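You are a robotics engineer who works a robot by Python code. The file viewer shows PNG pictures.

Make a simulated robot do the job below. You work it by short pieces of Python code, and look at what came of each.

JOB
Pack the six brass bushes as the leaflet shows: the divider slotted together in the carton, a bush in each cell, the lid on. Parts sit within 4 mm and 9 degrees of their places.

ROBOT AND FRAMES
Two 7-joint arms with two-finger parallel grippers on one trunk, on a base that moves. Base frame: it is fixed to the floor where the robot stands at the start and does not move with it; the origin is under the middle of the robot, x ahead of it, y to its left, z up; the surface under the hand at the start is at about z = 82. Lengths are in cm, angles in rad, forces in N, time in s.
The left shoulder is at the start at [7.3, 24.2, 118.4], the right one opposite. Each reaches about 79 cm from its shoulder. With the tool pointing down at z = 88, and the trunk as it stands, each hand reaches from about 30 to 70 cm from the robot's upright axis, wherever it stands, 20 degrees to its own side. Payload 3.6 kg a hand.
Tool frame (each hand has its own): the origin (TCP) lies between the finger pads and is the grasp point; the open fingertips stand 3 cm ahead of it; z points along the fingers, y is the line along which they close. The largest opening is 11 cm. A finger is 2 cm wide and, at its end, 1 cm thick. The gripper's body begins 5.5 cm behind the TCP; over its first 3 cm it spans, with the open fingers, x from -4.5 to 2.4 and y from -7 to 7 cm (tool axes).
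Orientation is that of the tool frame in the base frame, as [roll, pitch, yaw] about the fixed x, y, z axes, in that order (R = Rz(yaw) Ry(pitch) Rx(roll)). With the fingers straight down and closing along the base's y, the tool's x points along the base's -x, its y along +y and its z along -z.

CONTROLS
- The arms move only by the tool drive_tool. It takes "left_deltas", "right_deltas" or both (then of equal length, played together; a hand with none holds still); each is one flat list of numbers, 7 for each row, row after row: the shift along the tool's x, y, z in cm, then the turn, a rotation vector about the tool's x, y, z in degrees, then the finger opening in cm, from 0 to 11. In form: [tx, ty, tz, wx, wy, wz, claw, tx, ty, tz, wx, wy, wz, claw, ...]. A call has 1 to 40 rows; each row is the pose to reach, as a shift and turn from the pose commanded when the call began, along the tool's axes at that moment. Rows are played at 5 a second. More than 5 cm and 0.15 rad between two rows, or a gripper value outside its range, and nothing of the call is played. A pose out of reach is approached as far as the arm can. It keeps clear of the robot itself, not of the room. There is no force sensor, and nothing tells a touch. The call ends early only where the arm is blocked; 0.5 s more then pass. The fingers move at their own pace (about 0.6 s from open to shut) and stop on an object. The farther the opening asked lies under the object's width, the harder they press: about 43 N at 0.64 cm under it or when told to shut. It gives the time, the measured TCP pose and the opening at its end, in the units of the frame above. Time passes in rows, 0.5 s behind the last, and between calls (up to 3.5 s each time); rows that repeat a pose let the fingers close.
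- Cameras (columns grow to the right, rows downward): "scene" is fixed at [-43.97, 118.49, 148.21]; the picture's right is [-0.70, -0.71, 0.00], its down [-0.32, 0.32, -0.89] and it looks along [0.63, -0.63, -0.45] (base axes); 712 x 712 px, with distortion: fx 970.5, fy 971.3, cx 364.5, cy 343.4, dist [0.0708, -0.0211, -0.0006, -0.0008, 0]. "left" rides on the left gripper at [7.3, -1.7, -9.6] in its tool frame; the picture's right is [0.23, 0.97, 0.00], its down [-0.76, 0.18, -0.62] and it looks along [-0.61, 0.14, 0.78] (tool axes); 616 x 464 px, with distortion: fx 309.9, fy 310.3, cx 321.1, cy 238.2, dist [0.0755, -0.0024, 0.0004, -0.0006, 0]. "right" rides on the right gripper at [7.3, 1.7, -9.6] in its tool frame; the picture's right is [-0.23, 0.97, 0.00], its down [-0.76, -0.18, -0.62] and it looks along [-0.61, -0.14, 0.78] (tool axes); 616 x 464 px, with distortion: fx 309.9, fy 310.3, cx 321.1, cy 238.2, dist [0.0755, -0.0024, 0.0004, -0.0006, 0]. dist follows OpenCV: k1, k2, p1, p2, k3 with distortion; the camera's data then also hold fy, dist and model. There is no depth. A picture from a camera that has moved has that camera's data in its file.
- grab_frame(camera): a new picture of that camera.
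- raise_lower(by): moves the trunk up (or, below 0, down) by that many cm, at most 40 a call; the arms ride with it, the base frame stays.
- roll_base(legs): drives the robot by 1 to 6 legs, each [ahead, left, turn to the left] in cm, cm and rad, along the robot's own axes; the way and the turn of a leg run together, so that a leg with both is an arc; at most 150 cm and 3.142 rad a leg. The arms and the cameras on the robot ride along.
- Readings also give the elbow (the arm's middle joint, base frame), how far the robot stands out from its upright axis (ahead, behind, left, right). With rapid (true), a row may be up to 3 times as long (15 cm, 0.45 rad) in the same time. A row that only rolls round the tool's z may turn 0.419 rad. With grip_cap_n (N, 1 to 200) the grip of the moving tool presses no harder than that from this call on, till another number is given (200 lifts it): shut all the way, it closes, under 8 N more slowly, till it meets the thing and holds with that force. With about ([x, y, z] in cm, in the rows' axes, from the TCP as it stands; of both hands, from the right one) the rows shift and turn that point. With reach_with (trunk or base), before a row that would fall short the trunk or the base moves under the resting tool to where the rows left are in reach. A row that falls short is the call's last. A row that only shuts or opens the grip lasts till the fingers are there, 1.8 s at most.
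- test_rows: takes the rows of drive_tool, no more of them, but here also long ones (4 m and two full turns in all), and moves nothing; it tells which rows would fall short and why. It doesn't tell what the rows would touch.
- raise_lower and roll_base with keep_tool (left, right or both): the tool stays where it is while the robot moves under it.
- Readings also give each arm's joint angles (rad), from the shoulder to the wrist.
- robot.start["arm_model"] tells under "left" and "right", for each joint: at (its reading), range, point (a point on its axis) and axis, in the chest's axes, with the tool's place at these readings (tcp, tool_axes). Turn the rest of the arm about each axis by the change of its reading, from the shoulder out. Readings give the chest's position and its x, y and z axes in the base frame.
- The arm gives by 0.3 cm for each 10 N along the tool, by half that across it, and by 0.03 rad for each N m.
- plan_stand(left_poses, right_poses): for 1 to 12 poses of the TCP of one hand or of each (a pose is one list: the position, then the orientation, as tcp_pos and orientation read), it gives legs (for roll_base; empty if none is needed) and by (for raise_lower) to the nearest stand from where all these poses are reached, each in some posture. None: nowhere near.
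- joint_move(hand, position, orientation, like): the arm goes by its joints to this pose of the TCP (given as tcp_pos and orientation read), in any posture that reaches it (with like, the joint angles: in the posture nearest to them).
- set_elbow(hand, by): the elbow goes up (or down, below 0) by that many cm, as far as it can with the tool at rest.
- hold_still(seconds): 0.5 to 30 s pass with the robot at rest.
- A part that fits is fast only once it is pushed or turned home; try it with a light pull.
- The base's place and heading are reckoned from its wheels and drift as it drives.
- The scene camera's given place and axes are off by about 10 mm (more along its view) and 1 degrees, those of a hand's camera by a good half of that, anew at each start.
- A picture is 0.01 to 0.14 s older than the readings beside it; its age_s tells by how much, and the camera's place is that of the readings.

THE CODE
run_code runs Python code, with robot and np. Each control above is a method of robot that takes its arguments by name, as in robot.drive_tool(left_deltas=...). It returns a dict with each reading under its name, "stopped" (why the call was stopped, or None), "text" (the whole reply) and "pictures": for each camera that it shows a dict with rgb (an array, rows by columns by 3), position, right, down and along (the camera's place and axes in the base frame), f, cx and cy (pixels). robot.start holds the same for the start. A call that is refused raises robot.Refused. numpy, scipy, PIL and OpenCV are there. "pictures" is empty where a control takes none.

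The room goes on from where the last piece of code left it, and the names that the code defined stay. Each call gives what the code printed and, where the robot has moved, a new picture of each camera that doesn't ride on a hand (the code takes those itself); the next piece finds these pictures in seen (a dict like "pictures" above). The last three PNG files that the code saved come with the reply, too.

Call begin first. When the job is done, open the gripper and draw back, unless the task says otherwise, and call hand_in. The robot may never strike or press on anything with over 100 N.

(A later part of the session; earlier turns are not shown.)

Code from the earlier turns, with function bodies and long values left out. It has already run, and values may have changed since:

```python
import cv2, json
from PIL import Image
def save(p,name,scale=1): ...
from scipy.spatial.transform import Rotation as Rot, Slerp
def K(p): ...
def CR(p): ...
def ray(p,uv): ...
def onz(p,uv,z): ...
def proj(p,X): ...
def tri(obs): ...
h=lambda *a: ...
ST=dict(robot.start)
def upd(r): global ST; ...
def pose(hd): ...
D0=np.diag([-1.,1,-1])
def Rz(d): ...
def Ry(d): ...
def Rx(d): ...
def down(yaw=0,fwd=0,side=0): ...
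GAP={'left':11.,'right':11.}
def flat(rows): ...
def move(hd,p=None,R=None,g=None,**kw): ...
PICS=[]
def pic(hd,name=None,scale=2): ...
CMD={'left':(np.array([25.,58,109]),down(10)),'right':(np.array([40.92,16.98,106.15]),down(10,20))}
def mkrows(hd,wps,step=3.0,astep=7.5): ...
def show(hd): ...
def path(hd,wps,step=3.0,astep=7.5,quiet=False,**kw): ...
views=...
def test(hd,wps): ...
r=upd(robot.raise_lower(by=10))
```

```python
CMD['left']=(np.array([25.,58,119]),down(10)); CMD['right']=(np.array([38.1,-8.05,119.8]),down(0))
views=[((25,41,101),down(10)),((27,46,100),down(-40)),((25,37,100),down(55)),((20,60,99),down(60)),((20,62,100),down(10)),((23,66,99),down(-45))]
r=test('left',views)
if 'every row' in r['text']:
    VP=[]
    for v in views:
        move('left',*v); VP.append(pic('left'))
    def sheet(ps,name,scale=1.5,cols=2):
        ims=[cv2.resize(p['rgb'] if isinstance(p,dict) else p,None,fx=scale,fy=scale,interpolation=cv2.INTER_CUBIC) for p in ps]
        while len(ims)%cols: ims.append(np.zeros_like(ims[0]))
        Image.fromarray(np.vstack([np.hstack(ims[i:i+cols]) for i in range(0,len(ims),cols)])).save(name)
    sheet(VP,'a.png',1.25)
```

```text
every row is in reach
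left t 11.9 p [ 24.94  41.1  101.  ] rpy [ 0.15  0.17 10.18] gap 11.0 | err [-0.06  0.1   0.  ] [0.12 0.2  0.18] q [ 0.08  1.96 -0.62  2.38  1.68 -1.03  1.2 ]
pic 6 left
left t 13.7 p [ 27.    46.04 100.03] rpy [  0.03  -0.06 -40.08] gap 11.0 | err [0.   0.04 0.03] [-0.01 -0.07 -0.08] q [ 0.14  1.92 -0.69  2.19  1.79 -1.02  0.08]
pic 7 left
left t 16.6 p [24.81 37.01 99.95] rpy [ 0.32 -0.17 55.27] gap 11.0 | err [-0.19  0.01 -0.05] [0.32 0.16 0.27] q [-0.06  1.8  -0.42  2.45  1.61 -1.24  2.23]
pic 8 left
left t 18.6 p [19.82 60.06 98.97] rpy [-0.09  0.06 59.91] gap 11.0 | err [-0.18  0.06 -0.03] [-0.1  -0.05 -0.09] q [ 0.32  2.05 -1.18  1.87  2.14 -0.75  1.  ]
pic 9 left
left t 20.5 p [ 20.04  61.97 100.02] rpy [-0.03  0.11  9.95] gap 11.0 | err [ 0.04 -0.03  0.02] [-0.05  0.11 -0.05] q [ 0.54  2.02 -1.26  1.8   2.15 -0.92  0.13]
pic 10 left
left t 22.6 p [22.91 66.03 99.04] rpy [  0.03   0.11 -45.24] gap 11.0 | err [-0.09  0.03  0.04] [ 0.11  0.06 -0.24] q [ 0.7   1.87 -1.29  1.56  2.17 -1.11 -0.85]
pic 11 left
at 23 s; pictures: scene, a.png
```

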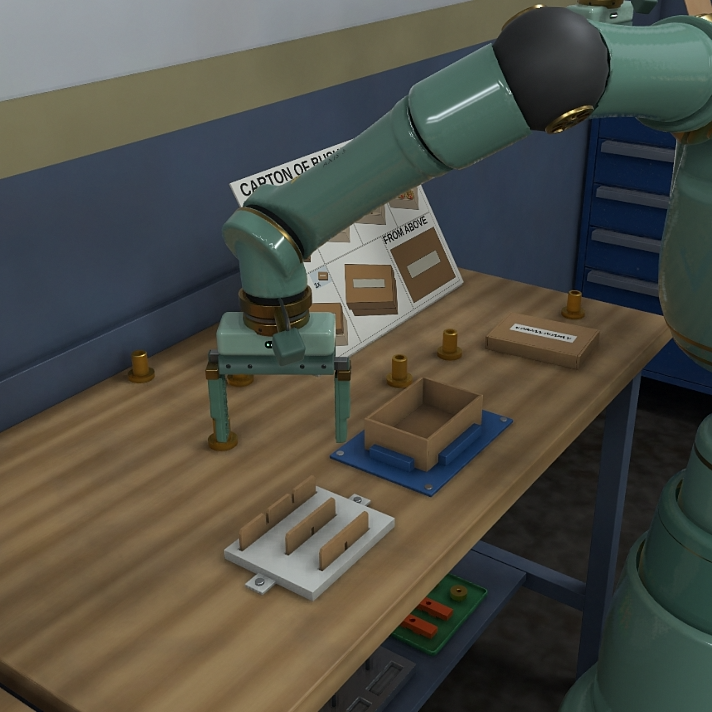

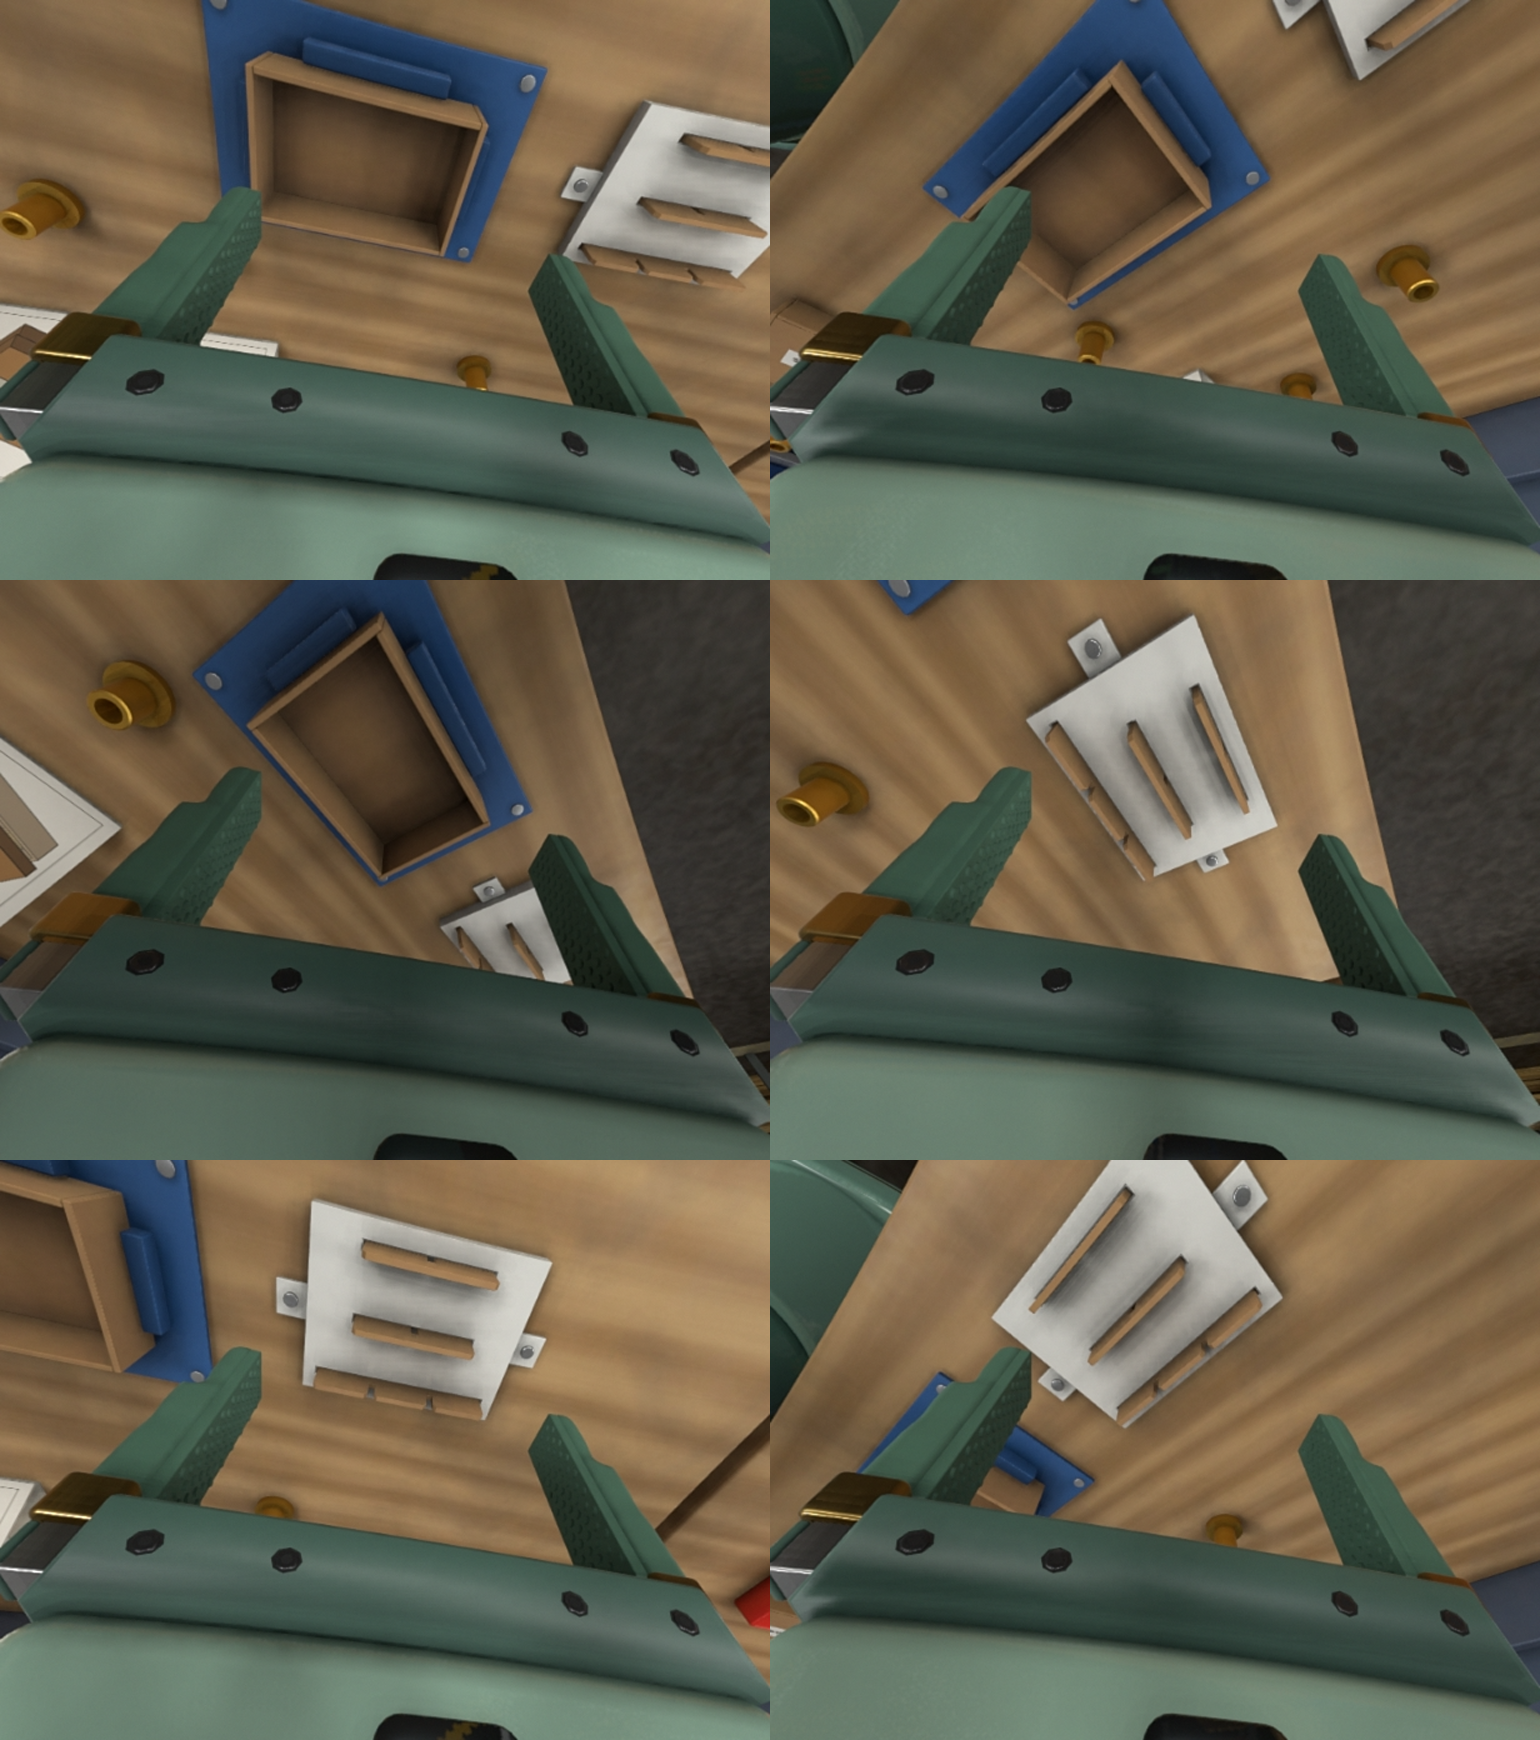

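```python
views=[((22,62,98),down(-80)),((27,46,100),down(-80)),((26,42,96),down(-80,10)),((28,44,100),down(10,-15)),((26,42,100),down(100)),((21,60,97),down(100)),((19,63,93),down(10,20))]
r=test('left',views)
if 'every row' in r['text']:
    for v in views:
        move('left',*v); VP.append(pic('left')); VP[-1]['cmd']=CMD['left']
    sheet(VP[6:10],'a.png',1.25);sheet(VP[10:],'b.png',1.25)
```

```text
every row is in reach
left t 24.1 p [21.86 62.01 98.02] rpy [  0.03   0.29 -80.31] gap 11.0 | err [-0.14  0.01  0.02] [ 0.29  0.02 -0.31] q [ 0.74  1.91 -1.36  1.75  2.04 -1.03 -1.32]
pic 12 left
left t 25.8 p [27.08 45.9  99.8 ] rpy [  0.03   0.46 -80.02] gap 11.0 | err [ 0.08 -0.1  -0.2 ] [ 0.46  0.05 -0.02] q [ 0.69  1.78 -1.1   2.2   1.79 -1.29 -0.55]
pic 13 left
left t 26.6 p [25.84 42.11 95.99] rpy [ -0.21  -9.91 -80.02] gap 11.0 | err [-0.16  0.11 -0.01] [ 0.05  0.21 -0.05] q [ 0.66  1.75 -1.22  2.19  1.75 -1.02 -0.67]
pic 14 left
left t 29.5 p [27.88 43.93 99.98] rpy [-0.15 14.84 10.06] gap 11.0 | err [-0.12 -0.07 -0.02] [-0.11 -0.18  0.1 ] q [ 0.65  1.57 -0.93  2.04  2.12 -1.77  1.19]
pic 15 left
left t 32.5 p [25.92 41.93 99.83] rpy [ -0.21  -0.11 100.02] gap 11.0 | err [-0.08 -0.07 -0.17] [ 0.15 -0.18  0.01] q [ 0.62  1.78 -1.03  2.33  1.72 -1.3   2.77]
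pic 16 left
left t 34.5 p [20.92 60.08 97.15] rpy [-0.09 -0.11 99.73] gap 11.0 | err [-0.08  0.08  0.15] [ 0.13 -0.07 -0.27] q [ 0.71  1.93 -1.39  1.83  1.97 -0.94  1.86]
pic 17 left
left t 37.8 p [18.92 63.03 92.94] rpy [  0.38 -20.05   9.95] gap 11.0 | err [-0.08  0.03 -0.06] [0.36 0.01 0.08] q [ 1.02  1.97 -1.88  1.78  1.88 -0.36 -0.12]
pic 18 left
at 38 s; pictures: scene, a.png, b.png
```

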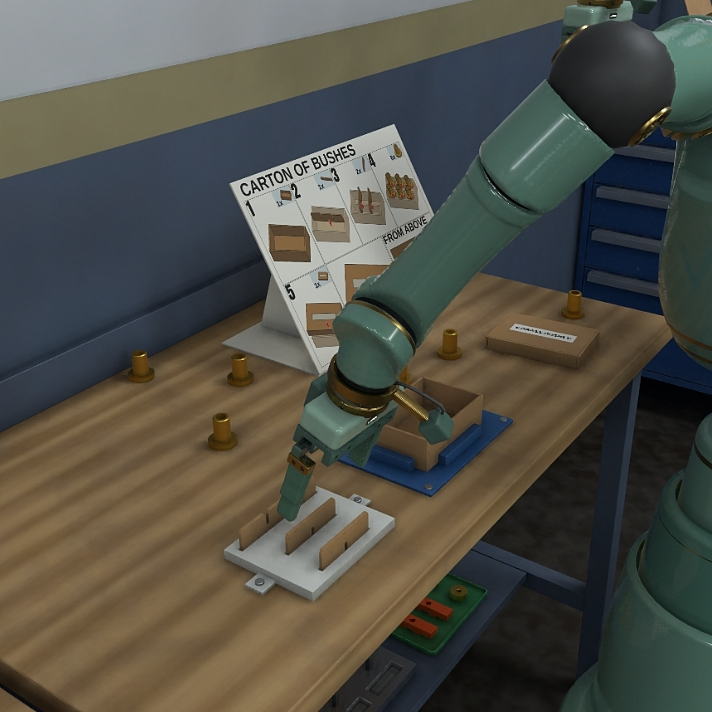

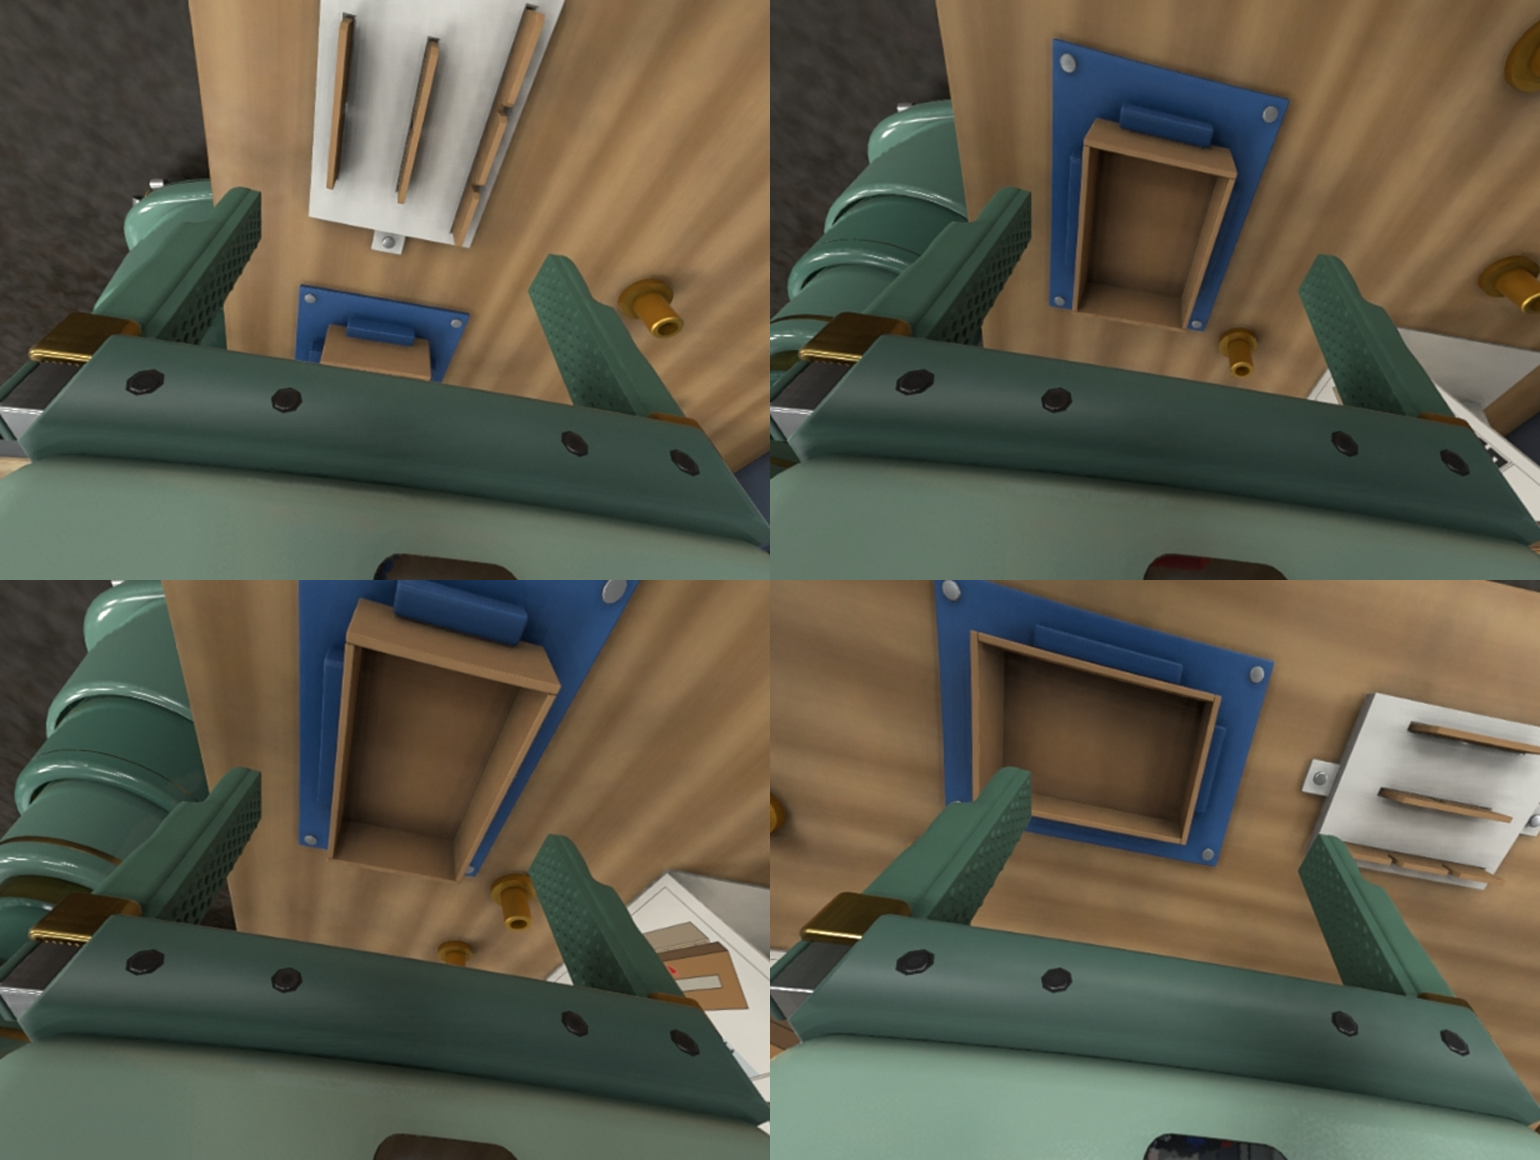

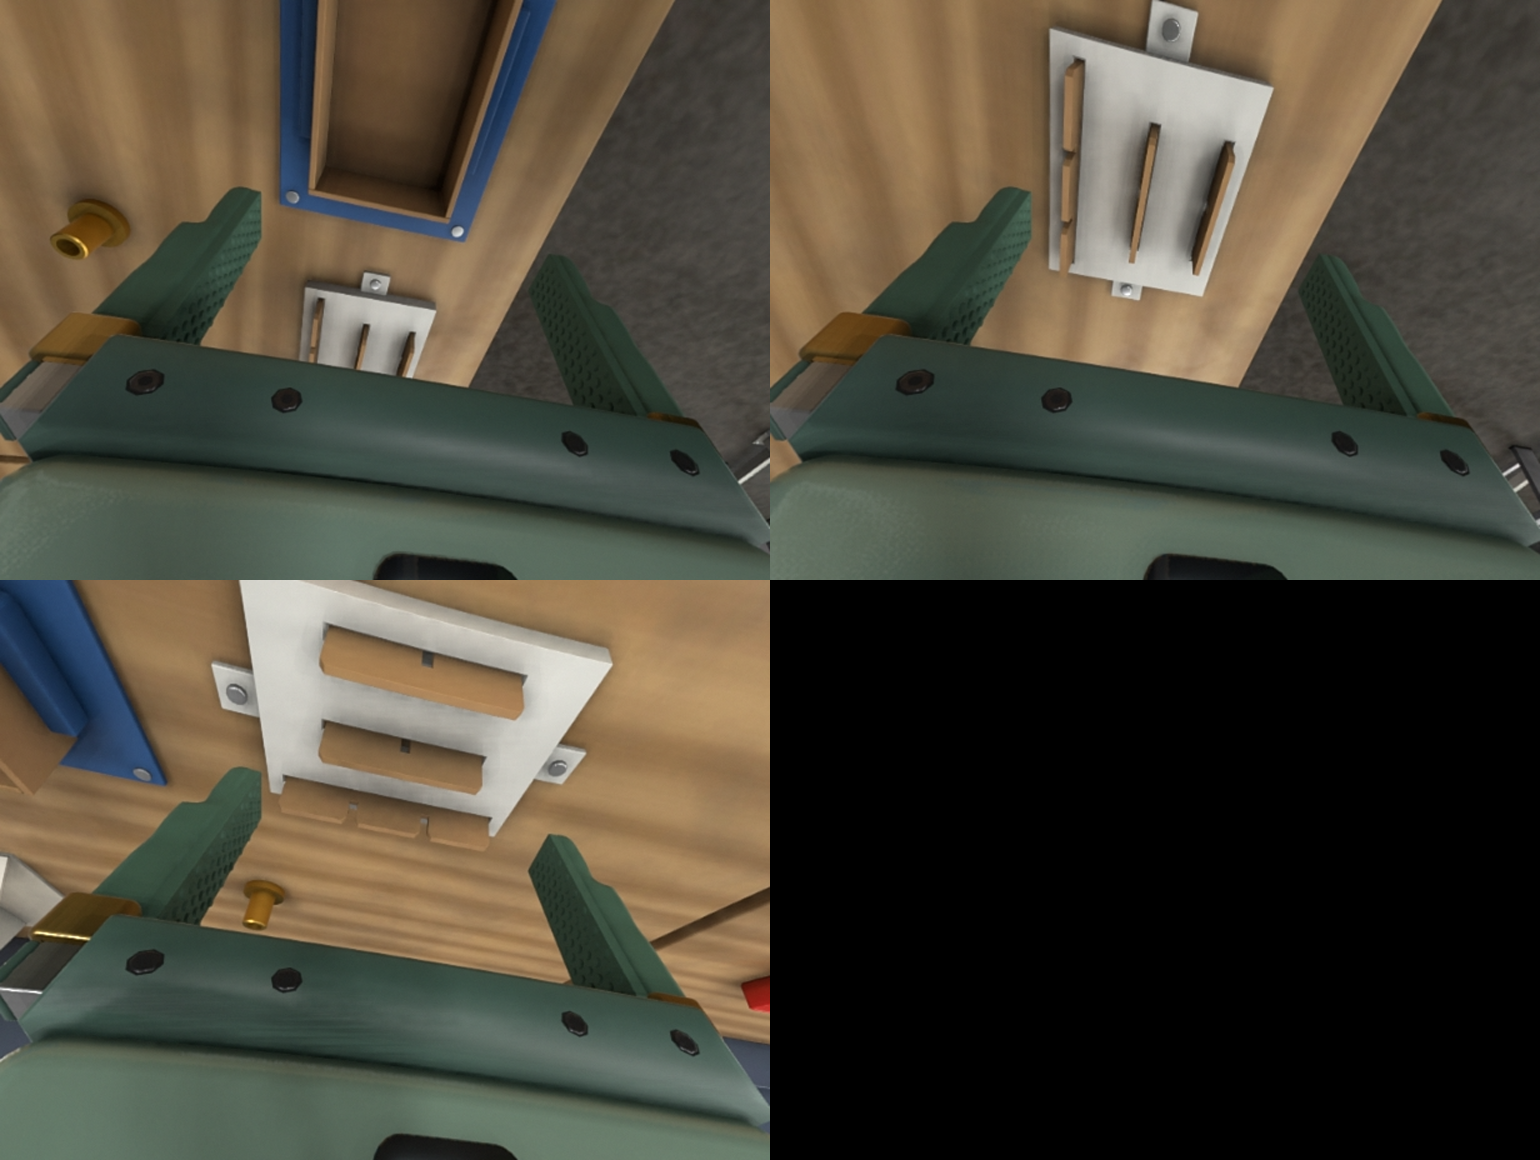

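```python
from scipy.optimize import least_squares
raw={6:dict(PB=(528,83),PC=(464,252),QB=(547,69),QC=(470,262),R1=(581,185),KA=(650,102),CA=(246,64),CB=(488,126),CC=(445,254)),
7:dict(PA=(939,191),PC=(1252,178),PD=(1073,303),QA=(923,187),QC=(1270,179),CC=(1211,207),CD=(1068,302)),
8:dict(PD=(213,681),PB=(517,810),QD=(193,675),QB=(532,811),R1=(489,890),CD=(248,724),CB=(489,824),CC=(382,878)),
9:dict(R1=(1093,648),R2=(1211,860),KD=(1027,720),KA=(1196,617),KB=(1277,825)),
10:dict(R1=(291,1299),R2=(527,1352),KA=(313,1202),KB=(551,1264),KC=(484,1419),KD=(303,1385),PC=(197,1376)),
11:dict(R2=(1242,1195),R1=(1058,1384),KA=(993,1318),KC=(1282,1298),KD=(1125,1427),PB=(941,1389),PC=(1078,1483)),
12:dict(R1=(388,242),KA=(309,216),KD=(470,248),PB=(309,298),PC=(456,323),QB=(301,285),QC=(470,314)),
13:dict(PB=(1068,63),PC=(1270,114),PA=(1059,301),PD=(1197,324),QB=(1054,39),QC=(1288,99),QA=(1049,305),CB=(1085,143),CC=(1237,178),CA=(1072,310),CD=(1187,328)),
14:dict(PA=(310,840),CB=(346,642),CC=(560,690),CA=(329,857),CD=(460,880)),
15:dict(PA=(951,590),PB=(1257,674),PC=(1208,854),R1=(1320,778),CA=(971,631),CB=(1221,696),CC=(1186,843),QB=(1274,661),QC=(1216,866)),
16:dict(PC=(292,197),PB=(457,232),R1=(375,284),QC=(280,204),QB=(465,241),CC=(309,193),CB=(449,220)),
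17:dict(R1=(1171,29),R2=(1127,289),KD=(1050,29),KA=(1273,87),KB=(1202,295),KC=(1049,269)),
18:dict(R1=(236,693),R2=(558,768),KB=(612,664),PC=(142,774))}
OBS=[]
for i,d in raw.items():
    for k,(u,v) in d.items(): OBS.append((i,k,np.array([(u%770+.5)/1.25-.5,(v%580+.5)/1.25-.5])))
for k,uv in dict(PD=(340,166),PC=(693,187),QC=(710,205),QD=(330,182),R1=(854,13),KD=(849,164),CC=(646,166)).items(): OBS.append((0,k,(np.array(uv)+.5)/2-.5))
for k,uv in dict(PC=(463,225),QC=(483,243),R1=(605,101),R2=(924,181),KD=(608,234),KC=(856,288),KB=(973,37),CC=(388,198)).items(): OBS.append((3,k,(np.array(uv)+.5)/2-.5))
cmds={0:(np.array([31.41,47.04,109.35]),down(0)),3:(np.array([25.,58,109]),down(10))}
for i,v in zip(range(6,12),[((25,41,101),down(10)),((27,46,100),down(-40)),((25,37,100),down(55)),((20,60,99),down(60)),((20,62,100),down(10)),((23,66,99),down(-45))]): cmds[i]=(np.array(v[0],float),v[1])
for i,c in cmds.items(): PICS[i]['cmd']=c
# nominal mount
for i in [0,3,6,7,12,18]:
    p=PICS[i]; print(p['tR'].T@(p['position']-p['tp']),Rot.from_matrix(p['tR'].T@CR(p)).as_rotvec())
def nominal(hd):
    ps=[p for p in PICS if p['cam']==hd]
    return np.mean([p['tR'].T@(p['position']-p['tp']) for p in ps],0),Rot.from_matrix([p['tR'].T@CR(p) for p in ps]).mean().as_matrix()
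NOM={hd:nominal(hd) for hd in('left','right')}
def rv(x): return Rot.from_rotvec(x).as_matrix()
def cam_from(p,tp,tR,mount):
    q=dict(p); q['position']=tp+tR@mount[0]; M=tR@mount[1]; q['right'],q['down'],q['along']=M.T; return q
names=sorted({k for _,k,_ in OBS}); ids=sorted({i for i,_,_ in OBS})
X0={k:(tri([(PICS[i],uv) for i,kk,uv in OBS if kk==k])[0]) for k in names}
def run(base,sp=0.07,sr=0.003):
    def unpack(x):
        m=(NOM['left'][0]+x[:3],NOM['left'][1]@rv(x[3:6]))
        P={k:x[6+3*j:9+3*j] for j,k in enumerate(names)}
        e=x[6+3*len(names):].reshape(-1,6)
        return m,P,e
    def res(x):
        m,P,e=unpack(x); cams={}
        for j,i in enumerate(ids):
            tp,tR=base(PICS[i]); cams[i]=cam_from(PICS[i],tp+e[j,:3],rv(e[j,3:])@tR,m)
        out=[]
        for i in ids:
            o=[(k,uv) for ii,k,uv in OBS if ii==i]
            out.append(((proj(cams[i],[P[k] for k,_ in o])-np.array([uv for _,uv in o]))/0.5).ravel())
        return np.concatenate(out+[(e[:,:3]/sp).ravel(),(e[:,3:]/sr).ravel(),x[:3]/0.5,x[3:6]/0.01])
    x0=np.concatenate([np.zeros(6)]+[X0[k] for k in names]+[np.zeros(6*len(ids))])
    s=least_squares(res,x0,loss='soft_l1')
    m,P,e=unpack(s.x); cov=np.linalg.inv(s.jac.T@s.jac)
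    print('cost',s.cost,'rms px',np.sqrt(np.mean(s.fun[:2*len(OBS)]**2))*.5,'mount',s.x[:3],np.degrees(s.x[3:6]),'sd',np.sqrt(np.diag(cov))[:9])
    print('e rms',e[:,:3].std(0),np.degrees(e[:,3:].std(0)))
    return m,P,e
m1,P1,e1=run(lambda p:(p['tp'],p['tR']))
m2,P2,e2=run(lambda p:p['cmd'])
for k in names: print(k,P1[k],P2[k])
```

```text
[ 7.173 -1.614 -9.635] [-0.568 -0.447  1.289]
[ 7.349 -1.605 -9.582] [-0.566 -0.452  1.289]
[ 7.345 -1.568 -9.502] [-0.568 -0.452  1.289]
[ 7.329 -1.726 -9.508] [-0.567 -0.448  1.288]
[ 7.328 -1.632 -9.594] [-0.567 -0.45   1.286]
[ 7.228 -1.613 -9.579] [-0.567 -0.45   1.285]
cost 79.98705130258766 rms px 0.5020020029439585 mount [ 0.65  -0.381 -0.733] [-0.481 -0.344 -0.228] sd [0.084 0.082 0.25  0.003 0.003 0.003 0.078 0.095 0.274]
e rms [0.05  0.049 0.057] [0.042 0.076 0.168]
cost 74.94166295604859 rms px 0.4767804687821189 mount [ 0.623 -0.357 -0.756] [-0.49  -0.368 -0.262] sd [0.085 0.075 0.261 0.003 0.003 0.003 0.069 0.092 0.274]
e rms [0.029 0.064 0.038] [0.107 0.072 0.139]
CA [24.283 31.153 86.128] [24.38  31.21  86.314]
CB [21.728 44.701 86.981] [21.826 44.698 87.127]
CC [30.755 46.558 86.803] [30.824 46.539 86.951]
CD [33.496 33.147 86.281] [33.572 33.154 86.44 ]
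KA [17.398 54.956 83.035] [17.515 54.908 83.135]
KB [14.618 69.591 83.122] [14.707 69.51  83.198]
KC [26.307 71.804 83.194] [26.359 71.729 83.269]
KD [29.135 57.183 83.109] [29.207 57.153 83.221]
PA [22.85  28.379 82.392] [22.955 28.469 82.646]
PB [19.297 47.15  82.54 ] [19.409 47.13  82.702]
PC [32.111 49.553 82.532] [32.187 49.529 82.668]
PD [35.79  30.824 82.457] [35.863 30.821 82.627]
QA [22.113 27.796 82.653] [22.219 27.975 83.024]
QB [18.224 47.904 82.184] [18.341 47.881 82.354]
QC [32.895 50.728 82.179] [32.972 50.701 82.297]
QD [36.829 30.132 82.228] [36.911 30.124 82.354]
R1 [23.481 54.816 82.401] [23.575 54.78  82.521]
R2 [20.228 71.948 82.455] [20.296 71.857 82.537]
at 38 s; pictures: none, as the robot has not moved
```

```python
from scipy.ndimage import map_coordinates, gaussian_filter
gm=np.zeros((464,616),np.uint8)
cv2.fillPoly(gm,[(np.array([(0,580),(50,565),(115,498),(155,495),(285,350),(328,350),(375,297),(420,303),(420,385),(325,552),(915,645),(843,465),(878,403),(912,408),(950,475),(985,488),(1095,665),(1125,680),(1232,850),(1232,928),(0,928)])/2).astype(np.int32)],1)
gm=cv2.dilate(gm,np.ones((9,9),np.uint8))
def rect(c,yaw,a,b,z):
    R_=Rz(yaw)[:2,:2]
    return np.array([list(np.array(c[:2])+R_@np.array(s)*1.0)+[z] for s in [(-a/2,-b/2),(-a/2,b/2),(a/2,b/2),(a/2,-b/2)]])
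def loop(P): return [(P[i],P[(i+1)%len(P)]) for i in range(len(P))]
def draw(cam,segs,scale=3,box=None,col=(255,0,0),pts=None,gain=1.0,img=None):
    im=cv2.resize(np.clip(cam['rgb']*float(gain),0,255).astype(np.uint8),None,fx=scale,fy=scale,interpolation=cv2.INTER_CUBIC)
    for a,b in segs:
        X=np.linspace(a,b,12)
        if ((X-cam['position'])@np.array(cam['along'])).min()<1: continue
        uv=(proj(cam,X)+.5)*scale-.5
        if np.abs(uv).max()>1e4: continue
        cv2.polylines(im,[np.round(uv*16).astype(np.int32)],False,col,1,cv2.LINE_AA,4)
    if pts is not None:
        for q in pts: cv2.circle(im,tuple(np.round(((np.array(q)+.5)*scale-.5)*16).astype(int)),20,(0,255,0),-1,cv2.LINE_AA,4)
    if box is not None: im=im[int(box[1]*scale):int(box[3]*scale),int(box[0]*scale):int(box[2]*scale)]
    return im
def crop(p,box,scale,gain=1.):
    return draw(p,[],scale,box,gain=gain)
Image.fromarray(crop(PICS[14],(240,0,480,250),6,1.4)).save('a.png')
Image.fromarray(crop(PICS[18],(160,0,500,230),5,1.0)).save('b.png')
Image.fromarray(crop(PICS[12],(230,0,470,215),6,1.1)).save('c.png')
```

```text
at 38 s; pictures: a.png, b.png, c.png
```

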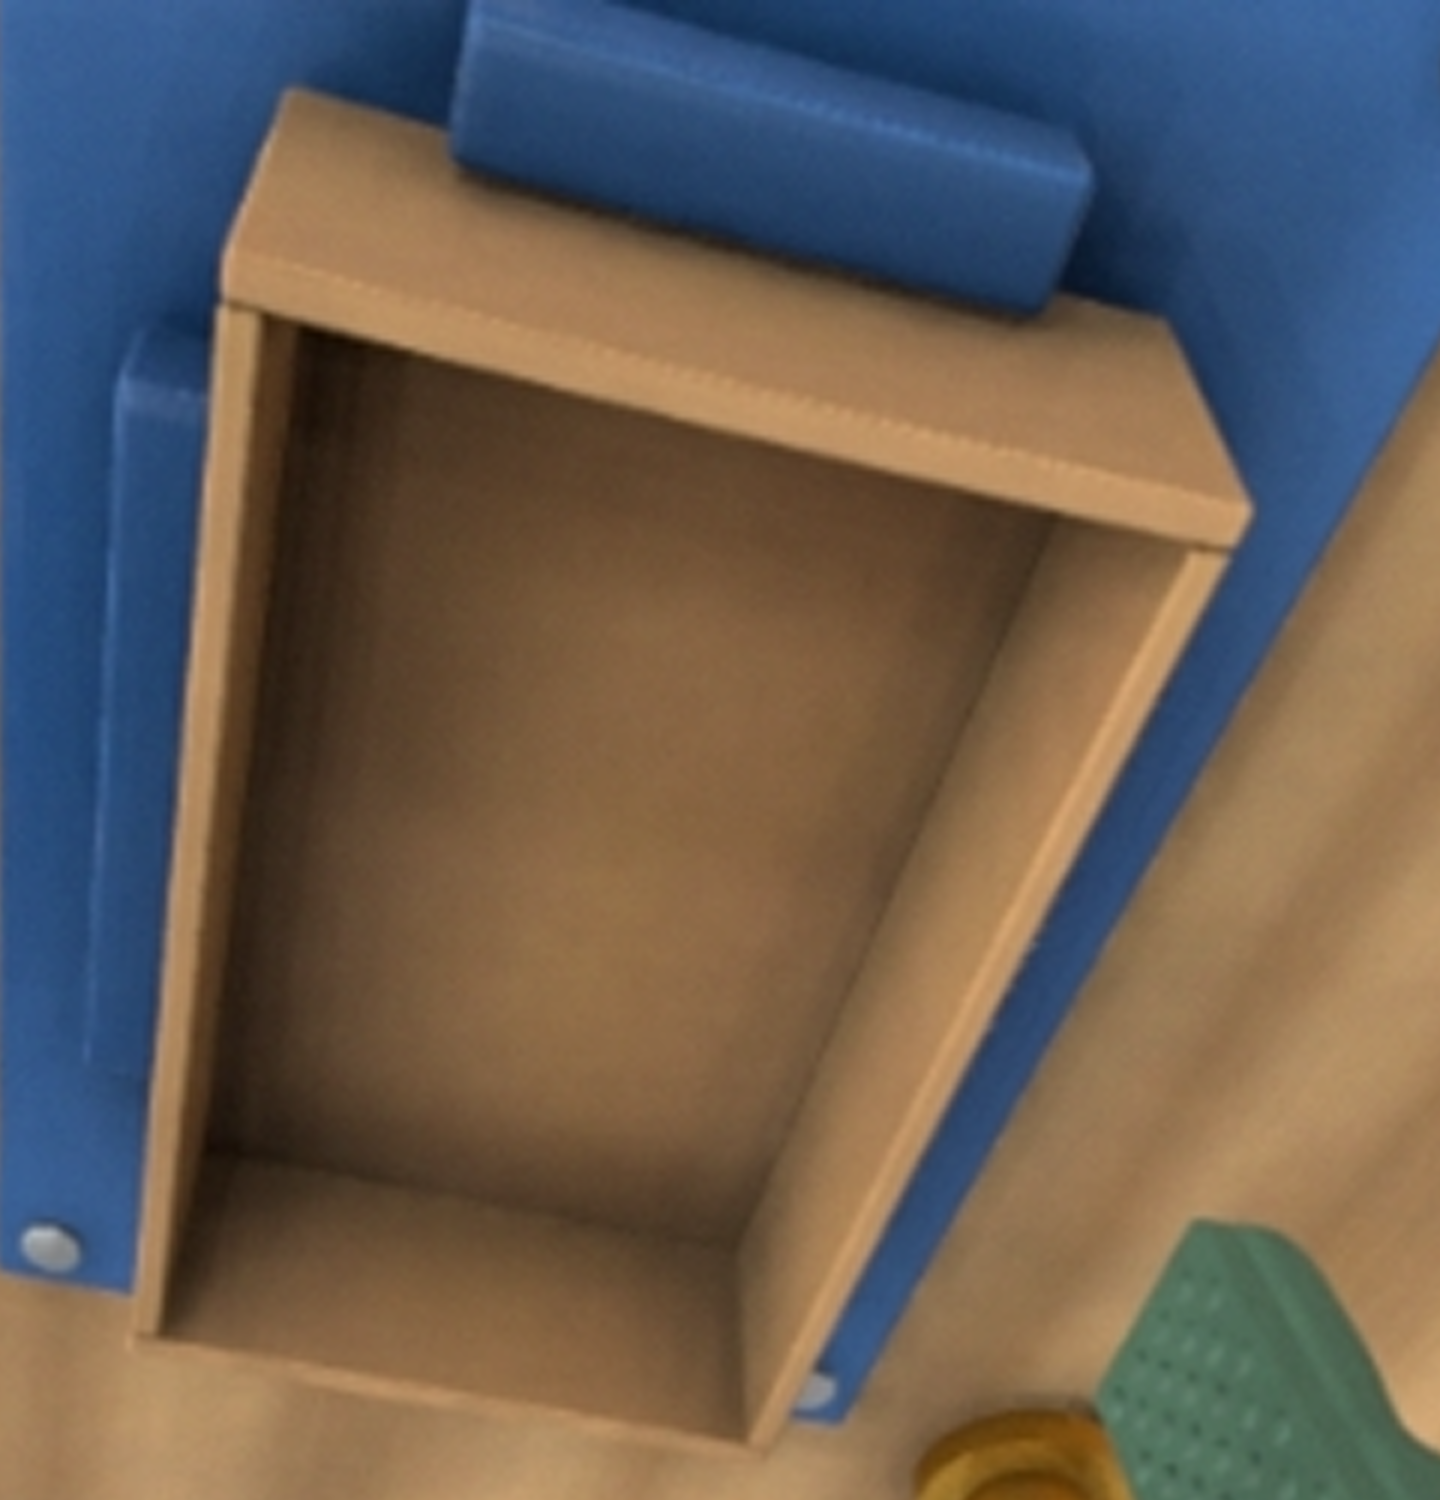

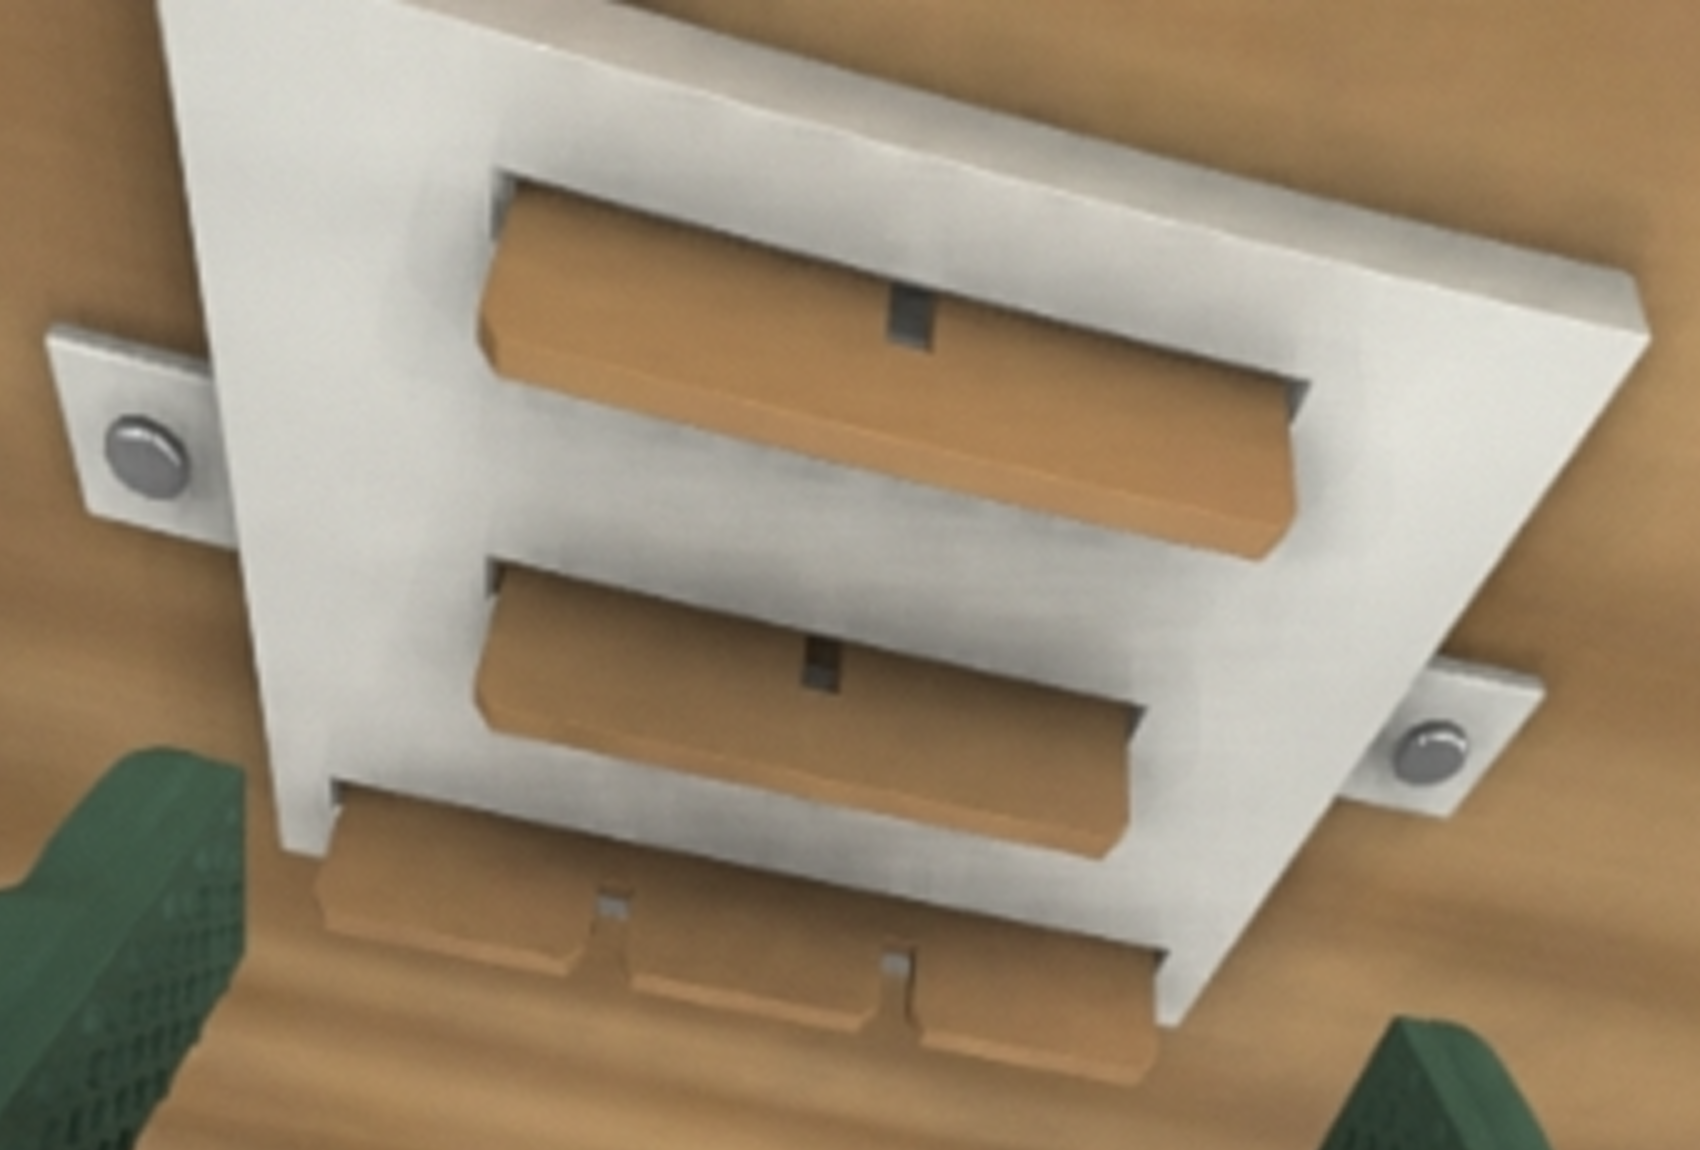

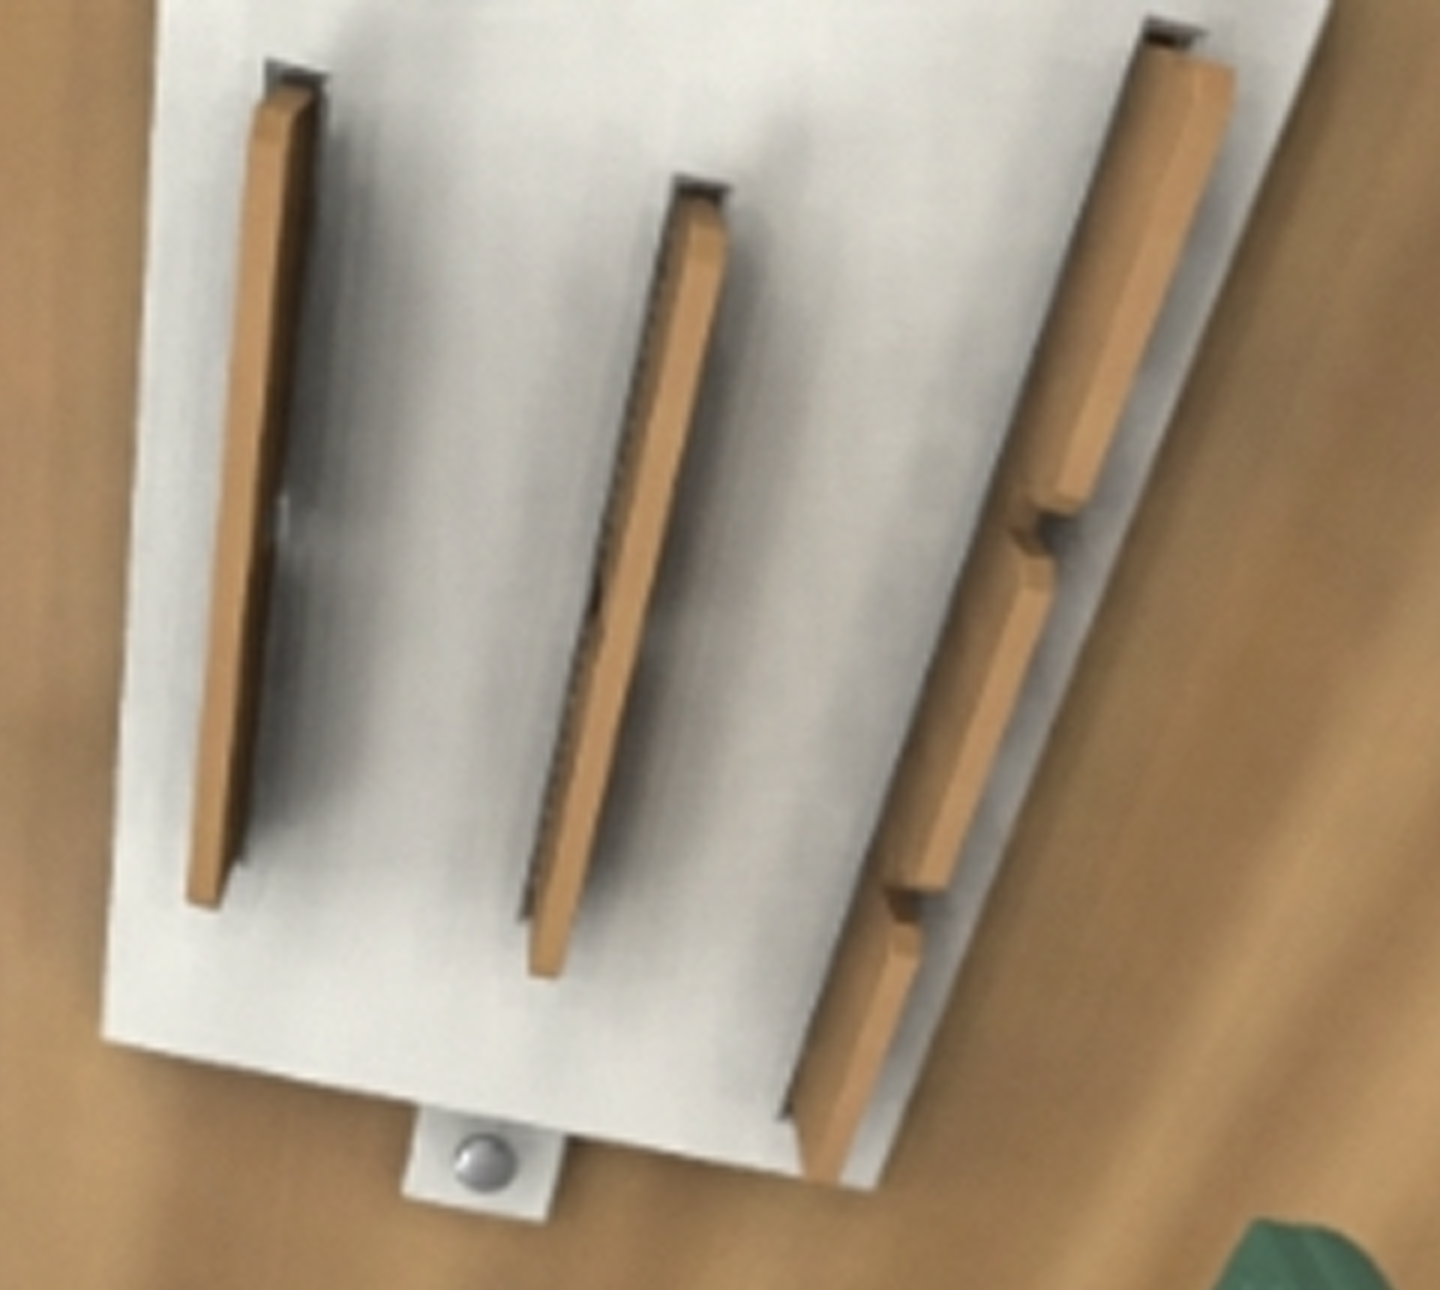

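```python
cams={}
for j,i in enumerate(ids):
    tp,tR=PICS[i]['cmd']; cams[i]=cam_from(PICS[i],tp+e2[j,:3],rv(e2[j,3:])@tR,m2)
segs=loop([P2[k] for k in('CA','CB','CC','CD')])+loop([P2[k] for k in('QA','QB','QC','QD')])
def boxat(cam,X,w,hh):
    c=proj(cam,X)[0]; x0=int(np.clip(c[0]-w/2,0,cam['rgb'].shape[1]-w)); y0=int(np.clip(c[1]-hh/2,0,cam['rgb'].shape[0]-hh)); return (x0,y0,x0+w,y0+hh)
def tile(ims,name,cols=2):
    ims=list(ims)
    while len(ims)%cols: ims.append(np.zeros_like(ims[0]))
    Image.fromarray(np.vstack([np.hstack(ims[i:i+cols]) for i in range(0,len(ims),cols)])).save(name)
cc=np.array([27.6,39,86])
tile([draw(cams[i],segs,3,boxat(cams[i],cc,260,250),gain=1.3) for i in (6,7,8,13)],'a.png')
tile([draw(cams[i],segs,3,boxat(cams[i],cc,260,250),gain=1.3) for i in (14,15,16,3)],'b.png')
```

```text
at 38 s; pictures: a.png, b.png
```

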